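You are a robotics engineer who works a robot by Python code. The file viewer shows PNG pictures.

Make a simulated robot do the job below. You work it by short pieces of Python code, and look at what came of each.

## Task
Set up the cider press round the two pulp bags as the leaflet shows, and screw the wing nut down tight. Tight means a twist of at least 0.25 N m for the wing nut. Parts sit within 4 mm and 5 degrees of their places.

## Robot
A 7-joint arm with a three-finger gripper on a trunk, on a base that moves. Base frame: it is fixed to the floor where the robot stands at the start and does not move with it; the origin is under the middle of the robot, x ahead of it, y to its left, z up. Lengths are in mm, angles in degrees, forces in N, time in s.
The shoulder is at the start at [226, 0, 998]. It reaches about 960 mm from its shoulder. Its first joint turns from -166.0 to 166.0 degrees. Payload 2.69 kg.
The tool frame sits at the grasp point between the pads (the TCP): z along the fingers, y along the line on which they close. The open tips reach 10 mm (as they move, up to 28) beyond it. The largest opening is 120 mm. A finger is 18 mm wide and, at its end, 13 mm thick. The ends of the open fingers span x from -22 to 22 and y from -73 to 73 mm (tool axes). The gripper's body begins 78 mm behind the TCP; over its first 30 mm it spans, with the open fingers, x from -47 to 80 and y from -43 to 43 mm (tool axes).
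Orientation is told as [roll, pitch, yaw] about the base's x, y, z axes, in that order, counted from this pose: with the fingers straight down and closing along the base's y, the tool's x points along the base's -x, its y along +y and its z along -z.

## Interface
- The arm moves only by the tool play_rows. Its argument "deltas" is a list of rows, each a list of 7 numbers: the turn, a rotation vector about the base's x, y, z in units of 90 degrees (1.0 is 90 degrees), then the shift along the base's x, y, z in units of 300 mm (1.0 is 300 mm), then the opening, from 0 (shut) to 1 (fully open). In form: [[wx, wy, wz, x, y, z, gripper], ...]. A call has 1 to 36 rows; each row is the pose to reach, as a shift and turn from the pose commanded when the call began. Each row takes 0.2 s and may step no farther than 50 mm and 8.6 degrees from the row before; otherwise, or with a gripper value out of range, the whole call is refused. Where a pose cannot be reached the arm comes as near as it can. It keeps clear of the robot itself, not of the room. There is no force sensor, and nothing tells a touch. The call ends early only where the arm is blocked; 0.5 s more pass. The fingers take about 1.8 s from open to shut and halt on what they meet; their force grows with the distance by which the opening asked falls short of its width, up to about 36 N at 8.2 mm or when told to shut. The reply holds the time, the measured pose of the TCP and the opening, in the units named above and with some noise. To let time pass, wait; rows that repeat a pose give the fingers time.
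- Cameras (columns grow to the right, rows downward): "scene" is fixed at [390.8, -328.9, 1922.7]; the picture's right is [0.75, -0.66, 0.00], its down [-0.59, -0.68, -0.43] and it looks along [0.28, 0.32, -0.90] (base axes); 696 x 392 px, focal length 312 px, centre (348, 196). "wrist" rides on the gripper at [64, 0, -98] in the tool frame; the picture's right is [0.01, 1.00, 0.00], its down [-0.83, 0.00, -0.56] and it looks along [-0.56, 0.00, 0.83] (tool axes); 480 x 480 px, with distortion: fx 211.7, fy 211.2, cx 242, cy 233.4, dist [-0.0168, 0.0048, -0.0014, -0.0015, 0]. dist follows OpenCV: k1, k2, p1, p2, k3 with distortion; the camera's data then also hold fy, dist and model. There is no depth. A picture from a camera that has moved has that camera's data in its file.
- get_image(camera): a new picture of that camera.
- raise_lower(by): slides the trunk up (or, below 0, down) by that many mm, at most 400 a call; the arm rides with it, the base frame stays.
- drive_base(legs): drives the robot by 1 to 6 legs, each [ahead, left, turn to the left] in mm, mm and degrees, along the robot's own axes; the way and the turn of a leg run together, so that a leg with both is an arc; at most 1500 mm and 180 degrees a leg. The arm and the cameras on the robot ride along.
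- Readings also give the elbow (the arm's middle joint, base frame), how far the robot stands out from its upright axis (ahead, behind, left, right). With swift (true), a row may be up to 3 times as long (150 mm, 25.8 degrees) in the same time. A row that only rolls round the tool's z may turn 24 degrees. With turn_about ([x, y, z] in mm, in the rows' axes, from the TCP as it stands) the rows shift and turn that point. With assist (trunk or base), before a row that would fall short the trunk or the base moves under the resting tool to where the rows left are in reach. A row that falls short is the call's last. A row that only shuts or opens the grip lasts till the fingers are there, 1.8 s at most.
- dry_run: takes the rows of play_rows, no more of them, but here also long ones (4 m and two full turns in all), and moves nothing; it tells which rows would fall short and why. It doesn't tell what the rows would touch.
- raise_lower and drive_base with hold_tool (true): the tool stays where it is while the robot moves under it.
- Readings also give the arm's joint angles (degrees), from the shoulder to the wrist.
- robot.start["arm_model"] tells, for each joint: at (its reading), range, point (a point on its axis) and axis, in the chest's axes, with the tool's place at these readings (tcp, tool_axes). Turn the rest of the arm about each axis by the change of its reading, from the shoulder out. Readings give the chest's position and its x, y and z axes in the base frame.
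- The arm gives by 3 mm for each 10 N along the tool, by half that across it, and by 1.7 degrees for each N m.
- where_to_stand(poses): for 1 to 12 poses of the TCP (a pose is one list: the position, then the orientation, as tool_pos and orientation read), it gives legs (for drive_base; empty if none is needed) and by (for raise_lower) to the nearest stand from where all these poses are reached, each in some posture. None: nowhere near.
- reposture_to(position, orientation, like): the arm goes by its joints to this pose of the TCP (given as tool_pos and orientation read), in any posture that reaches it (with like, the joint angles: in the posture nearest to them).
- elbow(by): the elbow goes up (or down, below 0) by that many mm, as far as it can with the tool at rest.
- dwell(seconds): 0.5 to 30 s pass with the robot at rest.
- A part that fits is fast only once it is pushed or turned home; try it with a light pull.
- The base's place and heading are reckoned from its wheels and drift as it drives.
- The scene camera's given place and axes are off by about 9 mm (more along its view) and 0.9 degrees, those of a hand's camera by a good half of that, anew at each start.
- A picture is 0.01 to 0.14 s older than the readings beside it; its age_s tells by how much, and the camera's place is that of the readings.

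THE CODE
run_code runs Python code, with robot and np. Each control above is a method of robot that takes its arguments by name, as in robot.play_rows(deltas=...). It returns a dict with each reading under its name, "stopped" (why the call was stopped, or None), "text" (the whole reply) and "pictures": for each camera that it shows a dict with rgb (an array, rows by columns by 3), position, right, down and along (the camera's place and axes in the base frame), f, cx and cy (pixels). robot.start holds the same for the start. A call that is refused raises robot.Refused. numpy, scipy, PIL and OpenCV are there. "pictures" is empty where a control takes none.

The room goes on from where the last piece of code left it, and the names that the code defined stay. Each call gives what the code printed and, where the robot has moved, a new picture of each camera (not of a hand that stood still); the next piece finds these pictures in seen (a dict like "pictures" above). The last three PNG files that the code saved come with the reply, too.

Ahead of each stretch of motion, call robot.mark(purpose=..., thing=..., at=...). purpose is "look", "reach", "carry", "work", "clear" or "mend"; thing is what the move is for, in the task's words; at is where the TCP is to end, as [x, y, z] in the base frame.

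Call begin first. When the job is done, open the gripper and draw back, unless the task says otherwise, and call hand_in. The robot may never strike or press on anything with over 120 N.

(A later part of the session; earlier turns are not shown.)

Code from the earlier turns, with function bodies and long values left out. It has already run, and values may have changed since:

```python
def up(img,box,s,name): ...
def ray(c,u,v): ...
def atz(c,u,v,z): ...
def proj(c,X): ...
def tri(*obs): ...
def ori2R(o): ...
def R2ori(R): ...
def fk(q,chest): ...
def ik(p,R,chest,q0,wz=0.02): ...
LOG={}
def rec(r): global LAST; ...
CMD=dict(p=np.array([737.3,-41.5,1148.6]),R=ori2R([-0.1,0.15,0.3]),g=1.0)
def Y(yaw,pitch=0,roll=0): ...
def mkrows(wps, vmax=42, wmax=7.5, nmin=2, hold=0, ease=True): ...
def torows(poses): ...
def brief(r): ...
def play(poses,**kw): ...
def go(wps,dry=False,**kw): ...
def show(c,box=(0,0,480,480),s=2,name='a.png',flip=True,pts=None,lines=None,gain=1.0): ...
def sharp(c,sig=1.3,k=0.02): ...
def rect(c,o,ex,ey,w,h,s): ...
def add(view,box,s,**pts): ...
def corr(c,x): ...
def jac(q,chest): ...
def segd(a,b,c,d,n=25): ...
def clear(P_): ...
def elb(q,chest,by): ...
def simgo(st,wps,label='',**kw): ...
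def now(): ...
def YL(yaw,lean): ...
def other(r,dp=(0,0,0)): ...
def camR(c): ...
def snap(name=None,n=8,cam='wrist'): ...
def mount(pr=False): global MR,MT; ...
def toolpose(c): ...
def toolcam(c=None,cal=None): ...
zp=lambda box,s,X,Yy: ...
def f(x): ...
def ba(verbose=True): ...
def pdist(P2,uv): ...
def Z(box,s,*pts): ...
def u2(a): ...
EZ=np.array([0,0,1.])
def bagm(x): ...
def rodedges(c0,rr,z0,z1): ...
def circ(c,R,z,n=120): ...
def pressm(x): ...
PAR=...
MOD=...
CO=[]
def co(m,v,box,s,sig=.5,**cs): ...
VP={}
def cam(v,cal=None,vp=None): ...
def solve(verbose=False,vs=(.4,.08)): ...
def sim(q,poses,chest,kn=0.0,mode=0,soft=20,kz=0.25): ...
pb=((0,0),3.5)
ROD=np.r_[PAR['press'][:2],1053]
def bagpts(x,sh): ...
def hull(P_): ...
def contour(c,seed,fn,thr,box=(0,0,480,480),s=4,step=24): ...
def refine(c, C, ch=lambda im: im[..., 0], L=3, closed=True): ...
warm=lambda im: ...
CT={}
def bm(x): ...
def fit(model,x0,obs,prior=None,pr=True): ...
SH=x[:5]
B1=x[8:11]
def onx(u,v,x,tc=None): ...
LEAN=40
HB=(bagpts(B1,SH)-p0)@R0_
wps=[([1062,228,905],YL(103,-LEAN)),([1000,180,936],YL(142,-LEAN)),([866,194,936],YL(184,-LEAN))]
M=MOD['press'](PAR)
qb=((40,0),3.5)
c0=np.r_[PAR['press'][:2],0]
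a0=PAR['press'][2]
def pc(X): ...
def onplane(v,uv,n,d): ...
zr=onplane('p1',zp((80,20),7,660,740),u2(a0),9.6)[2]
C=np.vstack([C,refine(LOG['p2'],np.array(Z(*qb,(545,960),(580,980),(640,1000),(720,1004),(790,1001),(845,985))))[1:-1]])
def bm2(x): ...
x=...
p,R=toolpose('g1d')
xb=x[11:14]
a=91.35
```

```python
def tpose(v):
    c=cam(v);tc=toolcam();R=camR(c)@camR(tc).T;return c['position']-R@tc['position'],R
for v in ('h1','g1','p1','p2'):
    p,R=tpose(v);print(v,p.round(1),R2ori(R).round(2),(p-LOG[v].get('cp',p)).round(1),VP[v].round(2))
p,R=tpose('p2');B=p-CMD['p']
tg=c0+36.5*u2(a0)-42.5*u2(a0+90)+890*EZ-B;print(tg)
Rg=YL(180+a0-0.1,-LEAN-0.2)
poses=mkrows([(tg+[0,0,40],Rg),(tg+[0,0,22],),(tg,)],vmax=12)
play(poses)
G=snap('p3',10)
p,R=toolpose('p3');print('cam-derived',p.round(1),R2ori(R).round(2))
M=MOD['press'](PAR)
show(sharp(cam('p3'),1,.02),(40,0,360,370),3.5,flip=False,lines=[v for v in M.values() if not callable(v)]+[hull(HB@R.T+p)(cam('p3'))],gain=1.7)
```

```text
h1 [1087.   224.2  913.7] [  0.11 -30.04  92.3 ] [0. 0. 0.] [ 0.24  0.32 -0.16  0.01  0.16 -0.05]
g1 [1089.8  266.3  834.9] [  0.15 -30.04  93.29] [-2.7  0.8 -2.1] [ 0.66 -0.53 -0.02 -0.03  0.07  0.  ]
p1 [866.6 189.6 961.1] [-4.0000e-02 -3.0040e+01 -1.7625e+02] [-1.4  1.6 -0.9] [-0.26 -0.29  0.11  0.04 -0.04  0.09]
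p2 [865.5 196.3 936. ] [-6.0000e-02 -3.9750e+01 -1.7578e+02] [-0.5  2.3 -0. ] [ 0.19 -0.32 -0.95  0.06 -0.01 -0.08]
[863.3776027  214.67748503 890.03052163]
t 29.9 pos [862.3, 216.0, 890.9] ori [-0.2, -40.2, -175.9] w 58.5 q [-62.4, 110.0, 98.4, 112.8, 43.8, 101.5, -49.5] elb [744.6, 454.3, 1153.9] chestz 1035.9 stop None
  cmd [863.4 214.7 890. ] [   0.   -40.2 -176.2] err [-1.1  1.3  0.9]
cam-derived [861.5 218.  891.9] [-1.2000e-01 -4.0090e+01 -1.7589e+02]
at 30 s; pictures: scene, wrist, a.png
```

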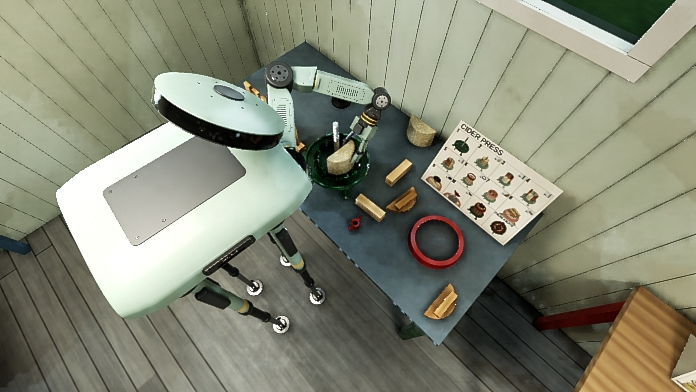

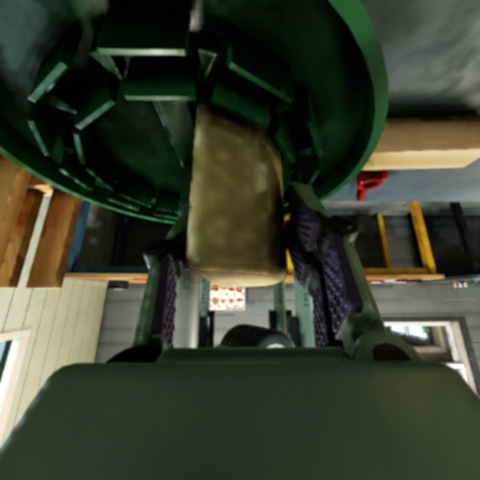

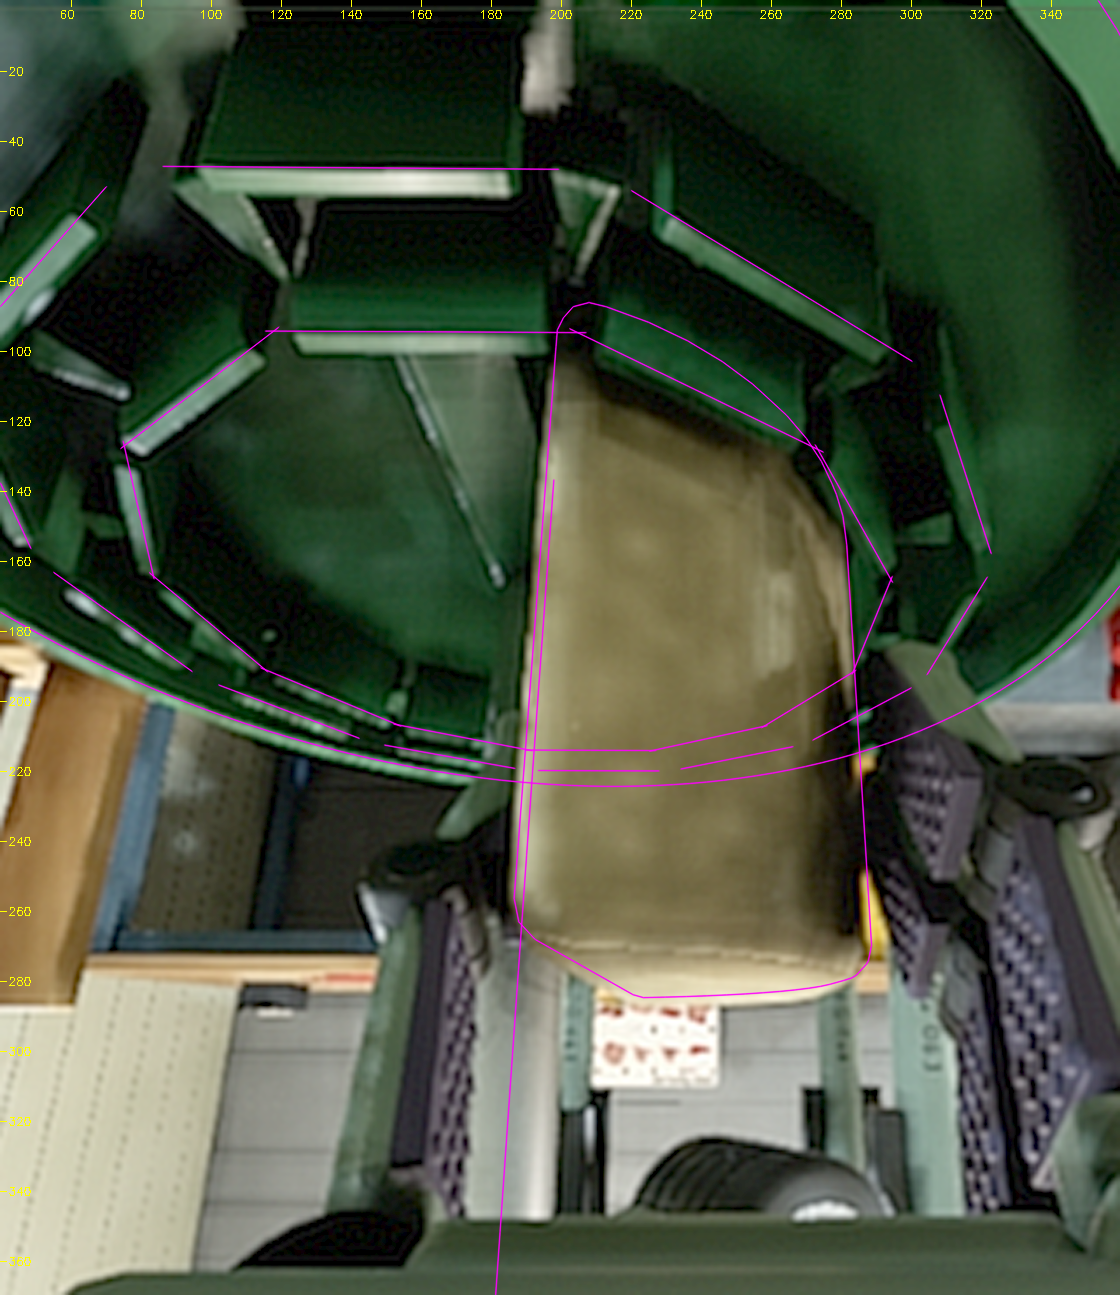

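```python
print([atz(cam('h1'),*zp((0,0),2.5,*q),738).round(0) for q in [(188,293),(342,497),(500,697)]])
robot.mark(purpose='clear',thing='first pulp bag',at=[915,218,960])
p=CMD['p'].copy();R=CMD['R']
play([(p,R,0.57)])
go([(p-35*R[:,2],),(p-85*R[:,2]+[0,0,15],None,0.65)],vmax=30)
G=snap('p4',10)
M=MOD['press'](PAR)
show(sharp(cam('p4'),1,.02),(60,0,360,300),4,flip=False,lines=[v for v in M.values() if not callable(v)]+[hull(bagpts([c0[0],c0[1],a0-90],[71.5,12.5,914,811,6]))(cam('p4'))],gain=1.7)
```

```text
[array([1280.,  278.,  738.]), array([1272.,  437.,  738.]), array([1234., 1014.,  738.])]
t 30.5 pos [862.7, 215.3, 890.1] ori [-0.2, -40.2, -175.9] w 68.7 q [-62.3, 109.9, 98.6, 112.8, 43.9, 101.5, -49.5] elb [748.0, 455.2, 1154.2] chestz 1035.8 stop None
  cmd [863.4 214.7 890. ] [   0.   -40.2 -176.2] err [-0.7  0.6  0.1]
t 32.4 pos [917.2, 218.7, 969.2] ori [0.1, -40.0, -176.1] w 78.0 q [-57.3, 114.2, 94.0, 98.6, 38.4, 112.0, -46.4] elb [767.4, 428.4, 1181.5] chestz 1035.8 stop None
  cmd [918.1 218.4 970. ] [   0.   -40.2 -176.2] err [-0.9  0.3 -0.8]
at 32 s; pictures: scene, wrist, a.png
```

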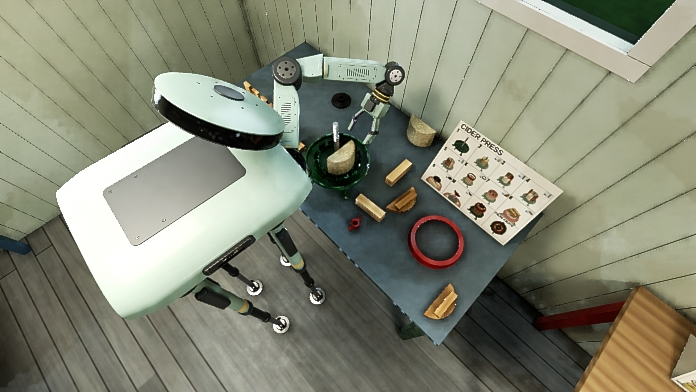

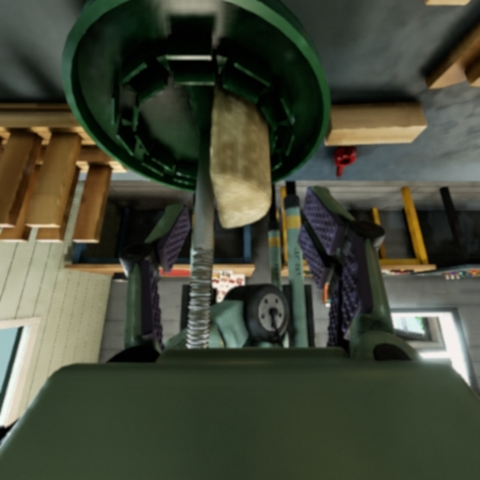

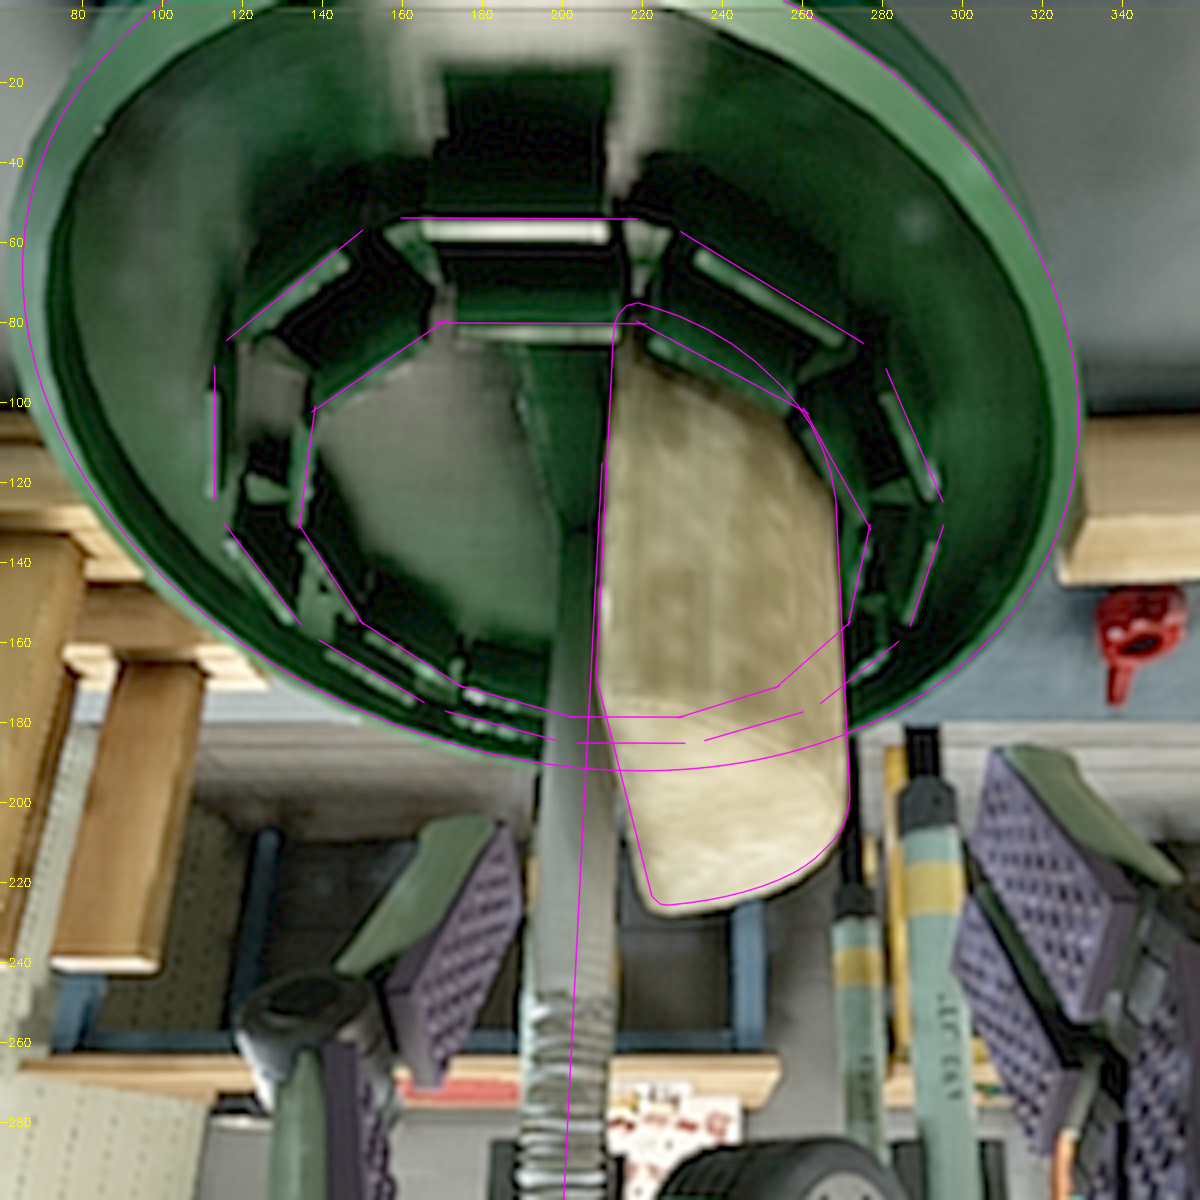

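```python
co('press','p3',*qb,o0=[(215,180),(505,184)],i0=[(300,343),(545,345)],o11=[(668,232),(880,358)],i1=[(258,360),(135,447)],i2=[(125,470),(148,570)],o1=[(85,228),(5,310)],o3=[(70,597),(170,665)],i3=[(165,595),(250,660)],rim=[(20,622),(200,713),(330,755),(450,778),(1110,590),(1040,665)])
co('press','p4',(60,0),4,o0=[(428,231),(605,232)],i0=[(445,333),(615,334)],o11=[(700,260),(838,342)],o10=[(888,398),(932,492)],o1=[(342,263),(245,333)],o2=[(213,395),(211,495)],o3=[(232,545),(290,622)],i3=[(308,540),(355,620)],o4=[(330,655),(415,700)],i4=[(368,635),(450,685)],o5=[(450,717),(530,737)],i5=[(468,695),(540,712)],i2=[(302,425),(297,520)],rim=[(30,250),(45,380),(130,540),(300,685),(500,765),(900,715),(1020,600),(1070,450),(1040,260),(940,110),(100,70)],rodR=[(560,560),(551,680),(530,900)])
solve()
c0=np.r_[PAR['press'][:2],0];a0=PAR['press'][2]
st=simgo(now(),[([1060,230,945],YL(138,0)),([1200,222,878],YL(92,LEAN))],'hover2')
st=simgo(st,[([1203,184,821],None)],'grasp2')
st=simgo(st,[([1190,200,900],None),([1060,320,936],YL(45,LEAN)),([862,322,936],YL(4,LEAN))],'carry2')
st=simgo(st,[([857,302,930],None),([857,302,890],None)],'down')
```

```text
w [-3.57 -2.79 -8.2   0.3   0.28  0.17] sd [0.4 0.2 0.3 0.1 0.1 0.1]
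s [-2.97  0.25 -0.88  1.24 -0.42 -0.77] sd [4.2 4.1 3.  0.2 0.2 0.1]
o [6.53 5.82 0.14 0.57 3.02 0.04] sd [1.7 2.2 0.2 1.  1.5 0.1]
bag [ 70.99  14.5  840.98] sd [1.4 1.5 0.8]
b1 [1132.7   302.5   183.82] sd [1.6 1.4 0.6]
b2 [1246.87  149.8   182.06] sd [2.1 1.3 1.5]
press [823.21 257.08   3.87 134.14 826.63  97.75  77.65 833.53   9.8 ] sd [0.6 0.4 0.2 0.4 0.5 0.3 0.2 0.5 0.1]
zt [734.58] sd [1.7]
{'pts g1': 0.9, 'bag1 g1': 0.9, 'vp g1': 1.0, 'pts h1': 0.4, 'bag1 h1': 0.8, 'bag2 h1': 0.8, 'press h1': 0.9, 'vp h1': 1.1, 'pts lfA': 0.1, 'vp lfA': 0.2, 'pts p1': 0.5, 'press p1': 1.4, 'vp p1': 0.9, 'press p2': 1.6, 'vp p2': 0.8, 'press p3': 1.4, 'vp p3': 0.8, 'press p4': 2.2, 'vp p4': 0.9, 'pts s0': 0.8, 'bag1 s0': 0.7, 'bag2 s0': 0.8, 'press s0': 1.1, 'pts w0': 0.7, 'vp w0': 0.2, 'pts w1': 0.5, 'bag2 w1': 1.5, 'press w1': 1.3, 'vp w1': 0.9, 'fing': 1.2, 'pri': 1.0, 'table': 0.8}
hover2 18 rows q [-45.  84.  75.  57.  64.  89.  75.] elb [ 837.  401. 1009.] minclear 49 minelbz 1009 short 0.0 margin [105.   8.  52.  48.  93.   4.  97.]
grasp2 3 rows q [-44.  80.  78.  60.  67.  84.  74.] elb [841. 391. 979.] minclear 42 minelbz 979 short 0.0 margin [119.  41.  69.  56.  97.  27.  97.]
carry2 15 rows q [-73. 117.  99. 107.  44. 109. 148.] elb [ 687.  467. 1197.] minclear 44 minelbz 989 short 0.0 margin [91.  7. 42. 40. 98.  1. 24.]
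down 3 rows q [-71. 113. 102. 110.  47. 104. 144.] elb [ 700.  474. 1171.] minclear 86 minelbz 1171 short 0.0 margin [ 91.   7.  45.  37. 117.   7.  27.]
at 32 s; pictures: none, as the robot has not moved
```

```python
robot.mark(purpose='reach',thing='second pulp bag',at=[1203,184,821])
go([([1060,230,945],YL(138,0)),([1200,222,878],YL(92,LEAN),0.7)])
G=snap('h2')
B2=PAR['b2'].copy();SH=np.array([72,13,844,741,6.])
show(sharp(cam('h2'),1,.02),(120,60,380,370),4,flip=False,lines=[hull(bagpts(B2+[-1,0,0],SH))(cam('h2'))],gain=1.3)
```

```text
t 36.9 pos [1200.0, 222.8, 877.8] ori [0.3, 40.2, 91.9] w 83.2 q [-44.6, 83.0, 72.8, 57.1, 66.2, 90.8, 74.6] elb [838.7, 400.1, 1002.0] chestz 1035.8 stop None
  cmd [1200.  222.  878.] [ 0. 40. 92.] err [ 0.   0.8 -0.2]
at 37 s; pictures: scene, wrist, a.png
```

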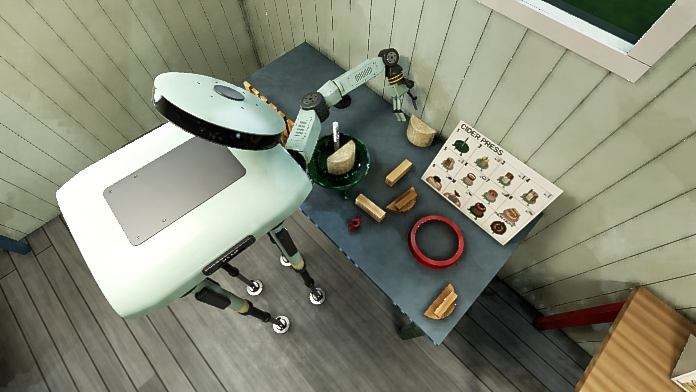

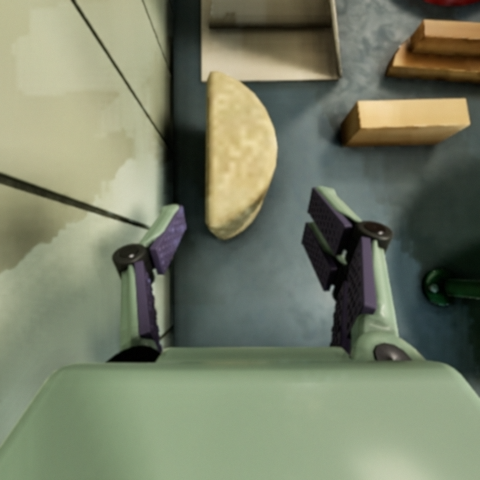

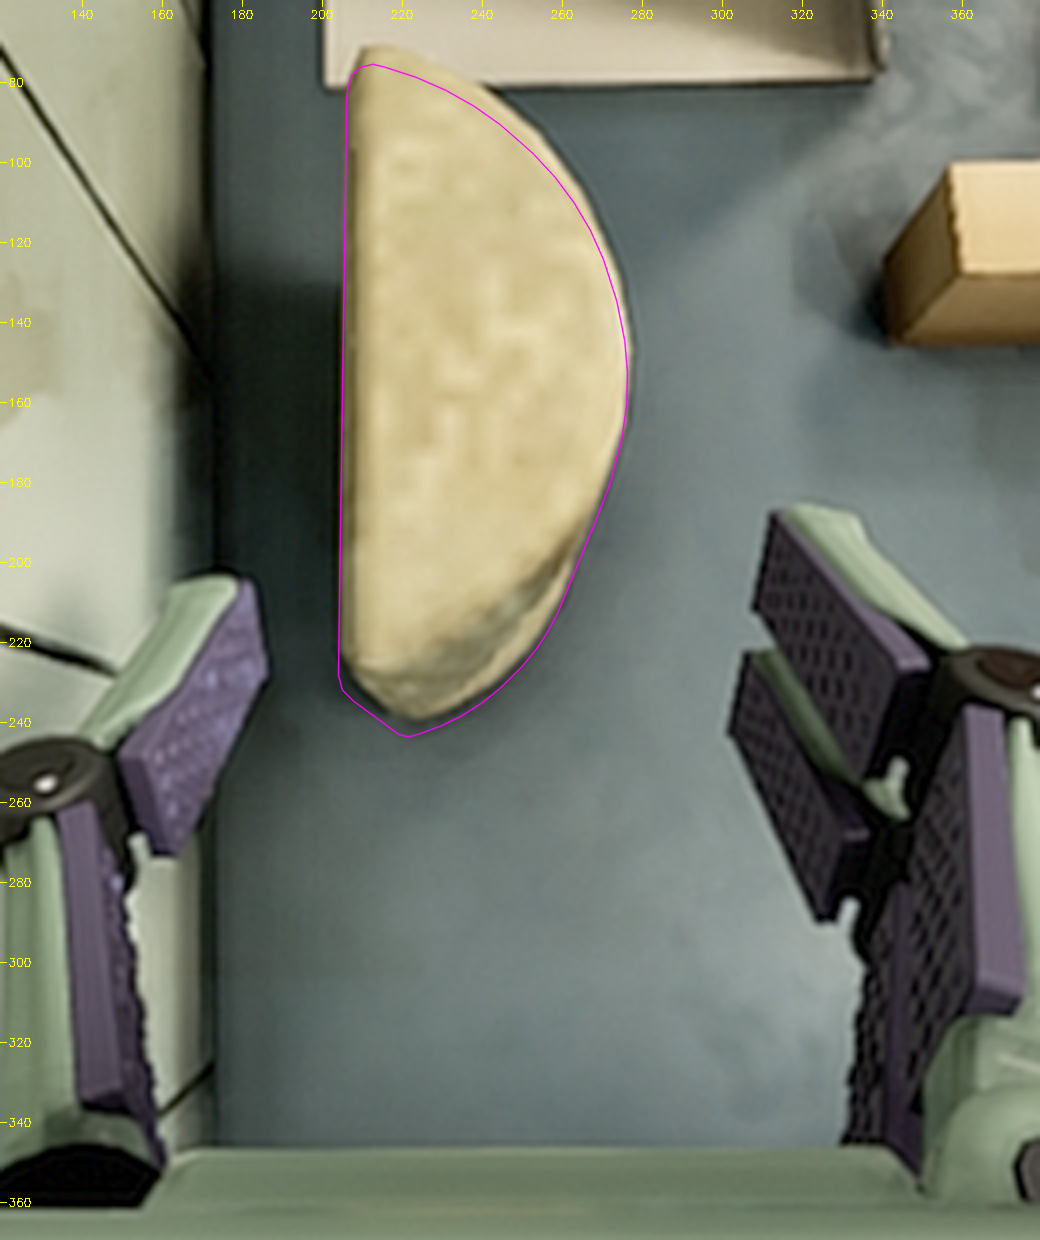

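```python
h2b=((120,60),4)
C=np.array(Z(*h2b,(348,150),(346,300),(344,450),(343,600),(390,45),(460,72),(540,130),(595,205),(625,290),(632,360),(620,450),(560,605),(510,665),(440,712),(380,702)))
x=fit(lambda x:dict(a=hull(bagpts(x[:3],np.r_[x[3:5],844,741,6]))),np.r_[B2,72,13],[('h2','a',C)],prior=[20,20,10,1,1])
B2=x[:3];a=B2[2]-90
off=12.8+9*np.cos(np.radians(LEAN))+27*np.sin(np.radians(LEAN))
tg=np.r_[B2[:2],844-23]+u2(B2[2])*(x[3]+x[4])/2+off*u2(a)
p,R=toolpose('h2');print(p-CMD['p'],R2ori(R));BIAS=np.array([-1.,1.3,-.6]);print(tg)
wps=[(tg-BIAS-22*YL(a,LEAN)[:,2],YL(a,LEAN),0.66),(tg-BIAS,None,0.62)]
poses=mkrows(wps,vmax=30)
play(poses+[(poses[-1][0],poses[-1][1],0.0)])
G=snap('g2')
p,R=toolpose('g2');print('cam-derived',p.round(1),R2ori(R).round(2))
SH=np.r_[x[3:5],844,741,6]
show(sharp(cam('g2'),1,.02),(120,20,380,370),3.5,flip=False,lines=[hull(bagpts(B2,SH))(cam('g2'))],gain=1.3)
```

```text
fit [1245.12  144.68  182.11   72.47   12.54] sd [0.5 0.3 0.3 0.4 0.5] rms 0.22 max 0.5
[-1.51120287  0.22723952  0.97010412] [ 0.18178468 40.26407779 91.78091529]
[1201.27545071  180.14019842  821.        ]
t 39.1 pos [1201.5, 180.0, 820.6] ori [-0.2, 39.9, 92.3] w 58.3 q [-43.7, 78.1, 75.6, 61.6, 69.5, 84.0, 72.4] elb [841.8, 392.8, 971.8] chestz 1035.8 stop None
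  cmd [1202.3  178.8  821.6] [ 0.  40.  92.1] err [-0.8  1.2 -1. ]
cam-derived [1202.7  181.9  821.2] [-4.000e-02  3.985e+01  9.244e+01]
at 39 s; pictures: scene, wrist, a.png
```

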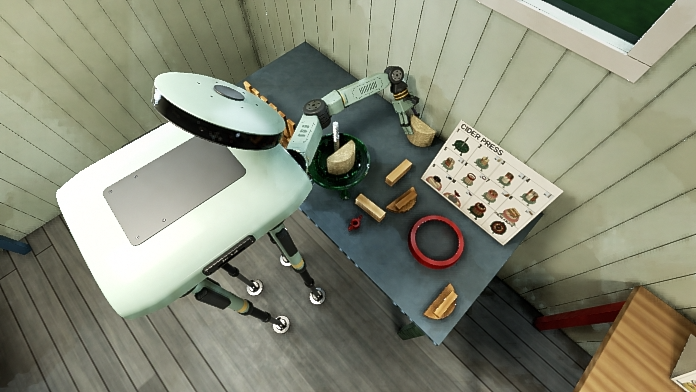

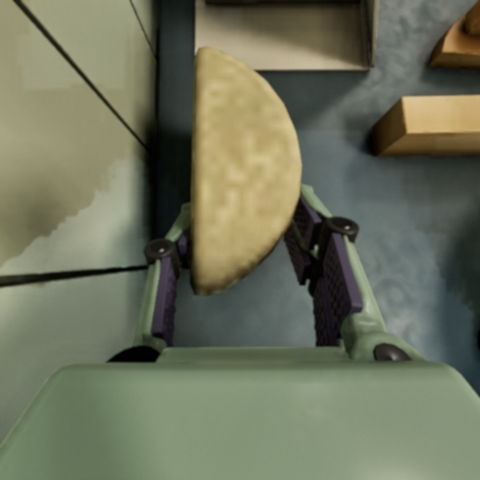

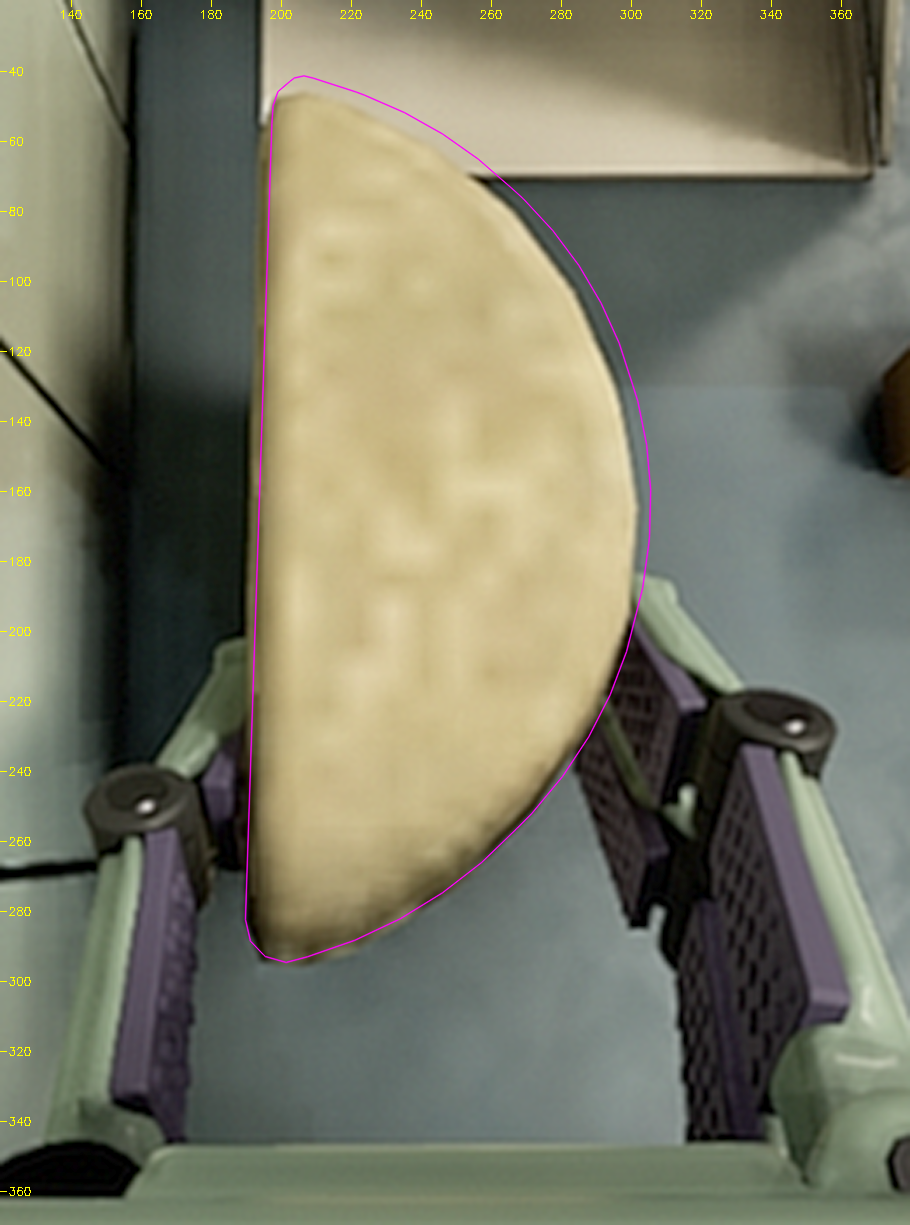

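```python
g2b=((120,20),3.5)
C=np.array(Z(*g2b,(257,200),(252,400),(247,600),(300,93),(400,130),(510,205),(580,300),(620,400),(637,510),(560,785),(470,875),(370,945),(290,964)))
xb=fit(lambda x:dict(a=hull(bagpts(x[:3],np.r_[x[3:6],741,6]))),np.r_[B2,SH[:2],844],[('g2','a',C)],prior=[20,20,10,1,1,2])
p,R=toolpose('g2');a=R2ori(R)[2]
H2=np.array([(np.r_[xb[:2],0]-p)@u2(a),(np.r_[xb[:2],0]-p)@u2(a+90),xb[2]-90-a]);print('bag centre from TCP, yaw',H2)
HB=(bagpts(xb[:3],np.r_[xb[3:6],741,6])-p)@R
print(tri((cam('p1'),*zp(*pb,188,906)),(cam('p4'),*zp((60,0),4,160,965)),(cam('s0'),*zp((220,70),8,470,522))))
show(cam('s0'),(220,70,315,175),12,'a.png',flip=False)
show(sharp(cam('p4'),1,.02),(0,90,140,260),7,'b.png',flip=False,gain=1.3)
```

```text
fit [1246.51  146.75  182.73   72.28   12.43  843.58] sd [0.6 0.6 0.3 0.8 0.5 1.3] rms 0.68 max 1.9
bag centre from TCP, yaw [-36.97142585 -42.26511343   0.28705434]
(array([679.4, 446. , 917. ]), [1.5, 2.2, 3.0])
at 39 s; pictures: a.png, b.png
```

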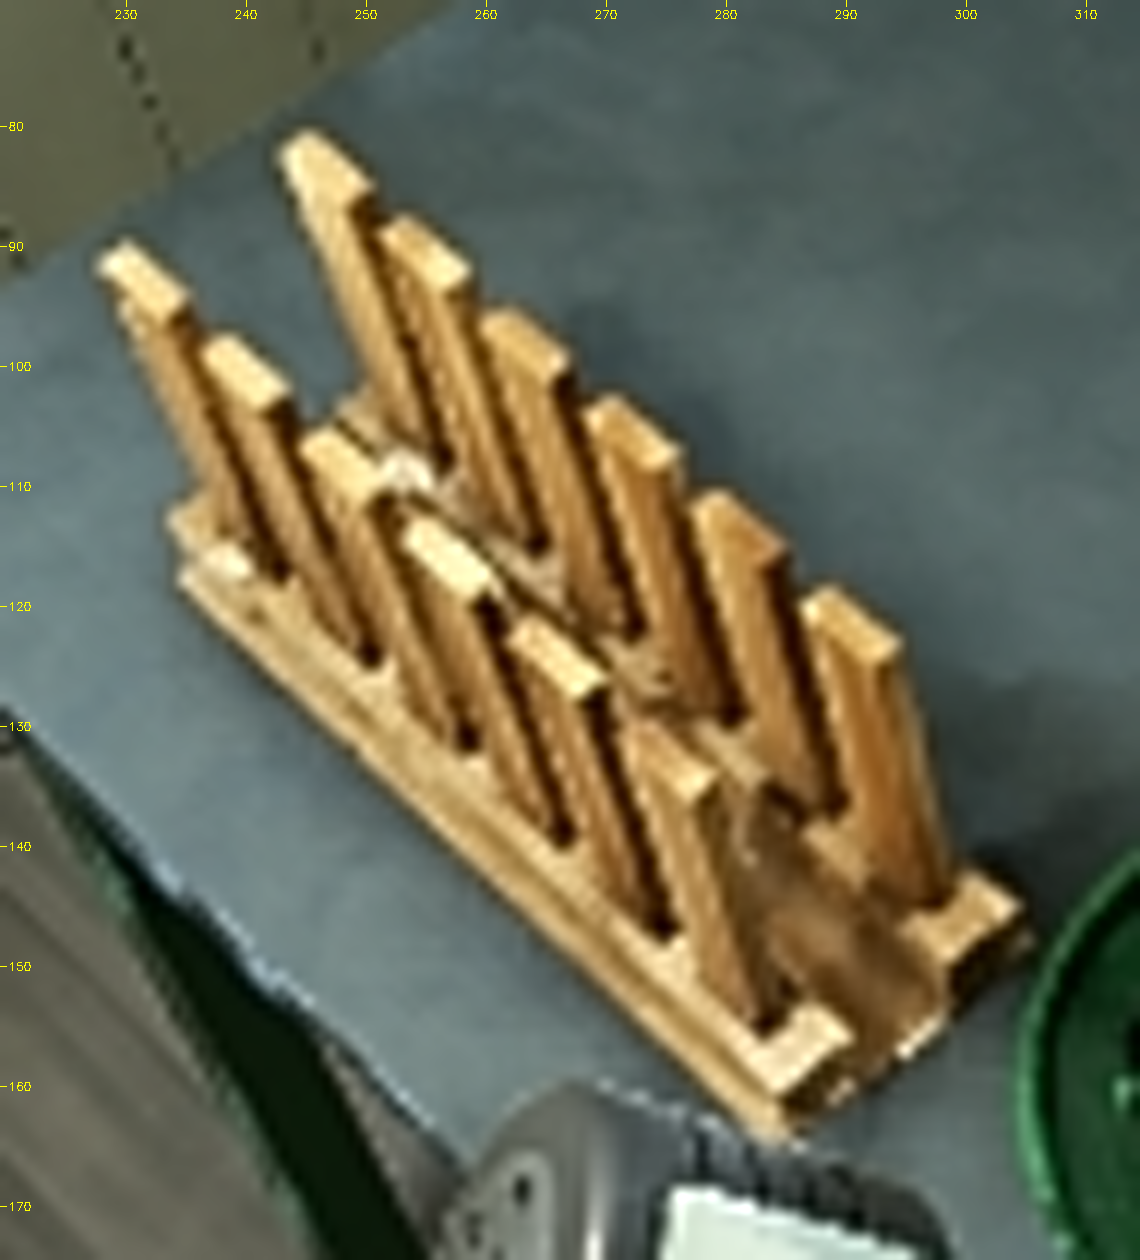

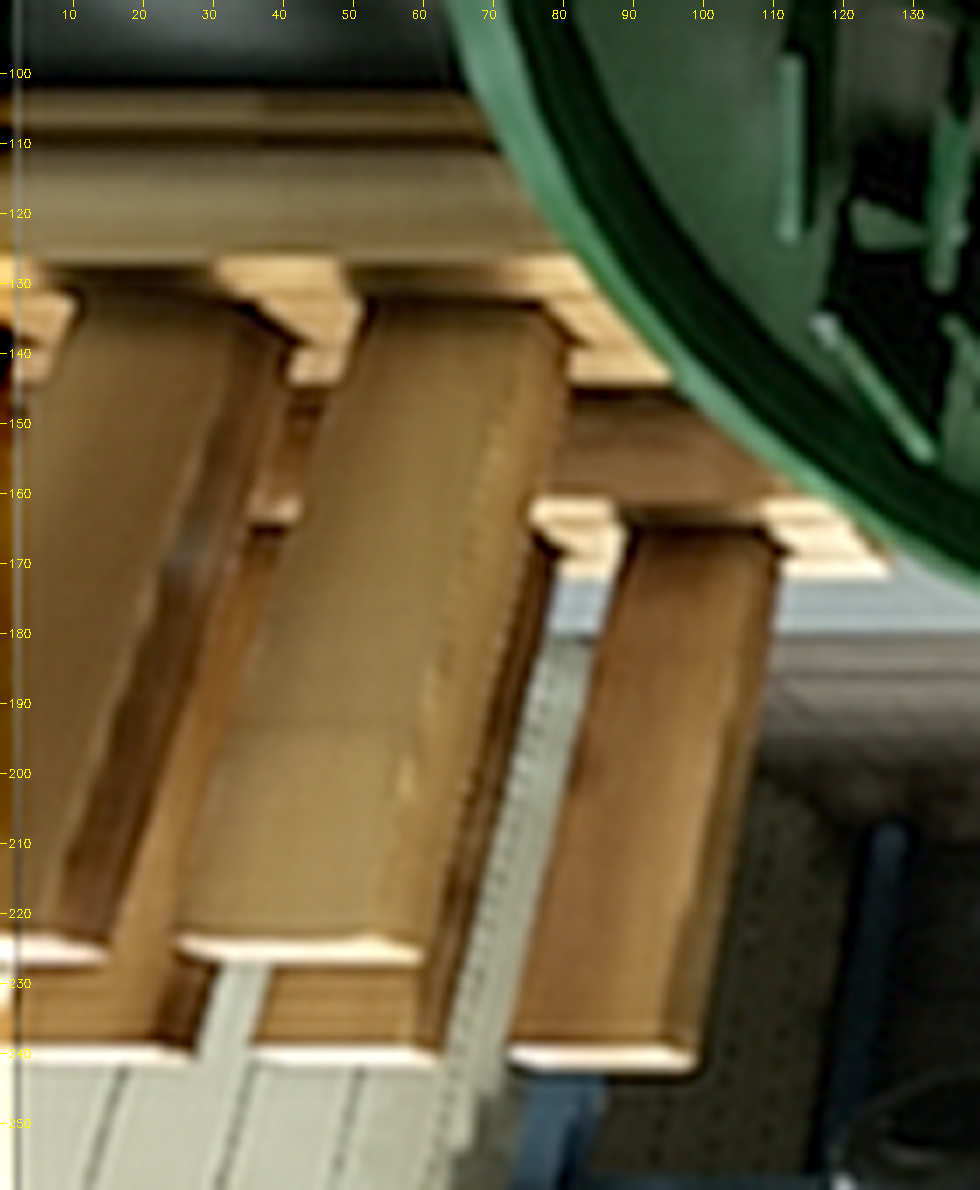

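```python
OBST=[(ROD,ROD-[0,0,240],10),(np.array([682,450,915.]),np.array([660,770,915.]),8),(np.array([760,455,915.]),np.array([738,775,915.]),8)]
def clear(P_):
    return min(min(segd(P_[1],P_[3],a,b)-45,segd(P_[3],P_[3],a,b)-62,segd(P_[3],P_[5],a,b)-40,segd(P_[5],P_[6],a,b)-55)-r_ for a,b,r_ in OBST)
robot.mark(purpose='carry',thing='second pulp bag',at=[857,302,890])
p=CMD['p']
wps=[(p+[-3,8,50],None),([1070,335,936],YL(42,LEAN)),([950,345,936],YL(12,LEAN)),([857,316,936],YL(a0,LEAN))]
st=simgo(now(),wps,'carry2',vmax=30,wmax=6)
poses=mkrows(wps,vmax=30,wmax=6)
play([(p+[0,0,3],CMD['R'],0),(p+[0,0,8],CMD['R'],0)]+poses)
G=snap('q1',10)
p,R=toolpose('q1');print('cam-derived',p.round(1),R2ori(R).round(2))
M=MOD['press'](PAR)
show(sharp(cam('q1'),1,.02),(60,20,400,370),3.5,flip=False,lines=[v for v in M.values() if not callable(v)]+[hull(HB@R.T+p)(cam('q1')),hull(bagpts([c0[0],c0[1],a0-90],[72,12.5,914,811,6]))(cam('q1'))],gain=1.5)
```

```text
carry2 20 rows q [-74. 118.  99. 108.  44. 108. 147.] elb [ 685.  467. 1199.] minclear 27 minelbz 979 short 0.0 margin [90.  4. 30. 39. 95.  0. 18.]
t 44.0 pos [854.8, 317.2, 934.8] ori [-0.1, 39.5, 4.0] w 58.3 q [-74.3, 113.8, 95.4, 108.6, 46.1, 110.4, 143.8] elb [684.2, 482.1, 1178.4] chestz 1037.9 stop None
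  cmd [857. 316. 936.] [-0.  40.   3.9] err [-2.2  1.2 -1.2]
cam-derived [853.8 318.  935. ] [-0.04 39.54  3.9 ]
at 44 s; pictures: scene, wrist, a.png
```

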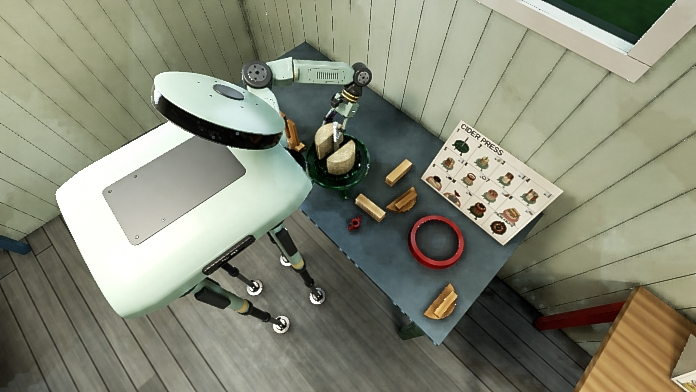

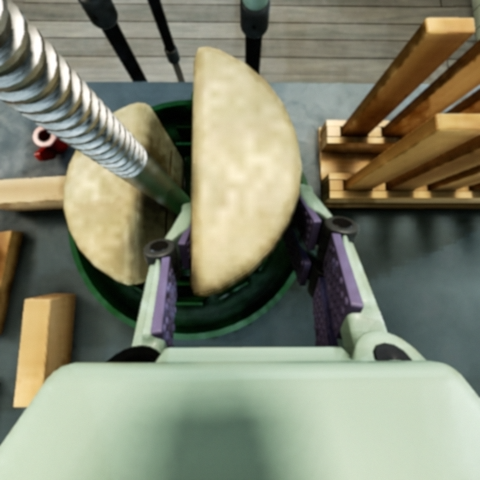

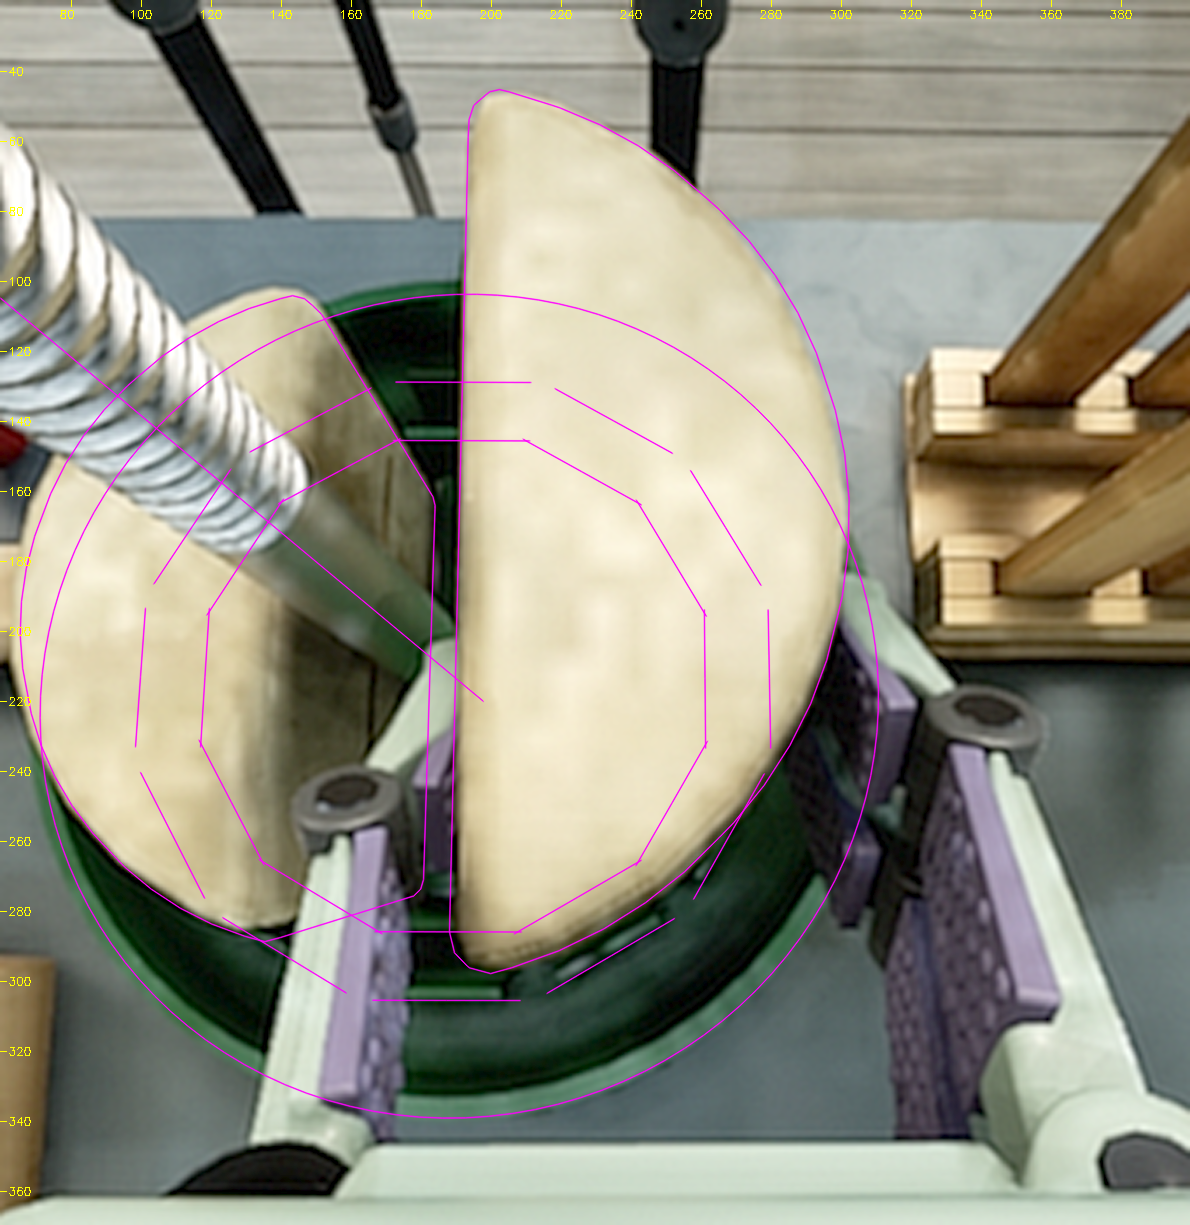

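```python
co('press','q1',(60,20),3.5,o6=[(410,375),(455,375)],i6=[(408,432),(458,433)],i0=[(410,925),(448,925)],o0=[(412,993),(498,994)],o1=[(560,972),(590,956)],rim=[(350,303),(440,290),(60,830),(130,960),(250,1062),(430,1104),(560,1097),(700,1035),(815,890)],rodL=[(330,505),(430,610)],rodR=[(280,595),(400,682)])
CO[:]=[c for c in CO if not(c[1]=='q1' and c[2].startswith('rod'))]
solve(vs=(.6,.1))
c0=np.r_[PAR['press'][:2],0];a0=PAR['press'][2]
p,R=tpose('q1');B=p-CMD['p'];print(B,R2ori(R))
tg=c0+37*u2(a0)+42.3*u2(a0+90)+889.5*EZ-B;print(tg)
Rg=YL(a0-0.3,LEAN+0.3)
```

```text
w [-3.51 -2.81 -7.79  0.27  0.29  0.12] sd [0.4 0.2 0.3 0.1 0.1 0.1]
s [-2.93  0.92 -1.53  1.24 -0.43 -0.81] sd [4.2 4.1 3.3 0.2 0.2 0.1]
o [ 6.11  5.14  0.15 -0.03  2.81  0.03] sd [2.  2.4 0.2 1.  1.5 0.1]
bag [ 71.35  14.81 840.71] sd [1.4 1.5 0.9]
b1 [1132.38  302.83  183.84] sd [1.6 1.5 0.6]
b2 [1246.99  150.05  182.08] sd [2.1 1.3 1.5]
press [822.63 256.85   3.88 134.15 826.32  97.8   77.71 833.26   9.81] sd [0.6 0.4 0.2 0.4 0.6 0.3 0.2 0.6 0.1]
zt [734.78] sd [1.8]
{'pts g1': 0.8, 'bag1 g1': 0.9, 'vp g1': 1.1, 'pts h1': 0.4, 'bag1 h1': 0.8, 'bag2 h1': 0.8, 'press h1': 0.9, 'vp h1': 1.1, 'pts lfA': 0.1, 'vp lfA': 0.2, 'pts p1': 0.5, 'press p1': 1.4, 'vp p1': 0.8, 'press p2': 1.6, 'vp p2': 0.5, 'press p3': 1.4, 'vp p3': 0.8, 'press p4': 2.2, 'vp p4': 0.8, 'press q1': 1.6, 'vp q1': 1.0, 'pts s0': 0.8, 'bag1 s0': 0.7, 'bag2 s0': 0.8, 'press s0': 1.1, 'pts w0': 0.6, 'vp w0': 0.2, 'pts w1': 0.4, 'bag2 w1': 1.4, 'press w1': 1.3, 'vp w1': 1.1, 'fing': 1.0, 'pri': 1.0, 'table': 0.7}
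[-1.91289888  2.53293542 -0.66903054] [-2.49504512e-02  3.94222183e+01  3.93929786e+00]
[858.59545344 299.03067498 890.16903054]
at 44 s; pictures: none, as the robot has not moved
```

```python
play(mkrows([(tg+[0,0,40],Rg),(tg+[0,0,22],),(tg,)],vmax=12))
G=snap('q2',10)
p,R=toolpose('q2');print('cam-derived',p.round(1),R2ori(R).round(2))
M=MOD['press'](PAR)
bagN=lambda s:hull(bagpts([c0[0],c0[1],a0+90*s],[72,12.5,914,811,6]))
show(sharp(cam('q2'),1,.02),(20,20,400,370),3.2,flip=False,lines=[v for v in M.values() if not callable(v)]+[bagN(1)(cam('q2')),bagN(-1)(cam('q2'))],gain=1.5)
```

```text
t 45.5 pos [859.1, 299.7, 890.2] ori [-0.1, 40.2, 3.4] w 58.3 q [-71.2, 109.5, 99.0, 110.0, 49.3, 107.1, 141.0] elb [703.4, 482.1, 1150.1] chestz 1038.1 stop None
  cmd [858.6 299.  890.2] [ 0.  40.3  3.6] err [0.5 0.7 0. ]
cam-derived [857.1 300.3 890.1] [-0.16 40.13  3.47]
at 46 s; pictures: scene, wrist, a.png
```

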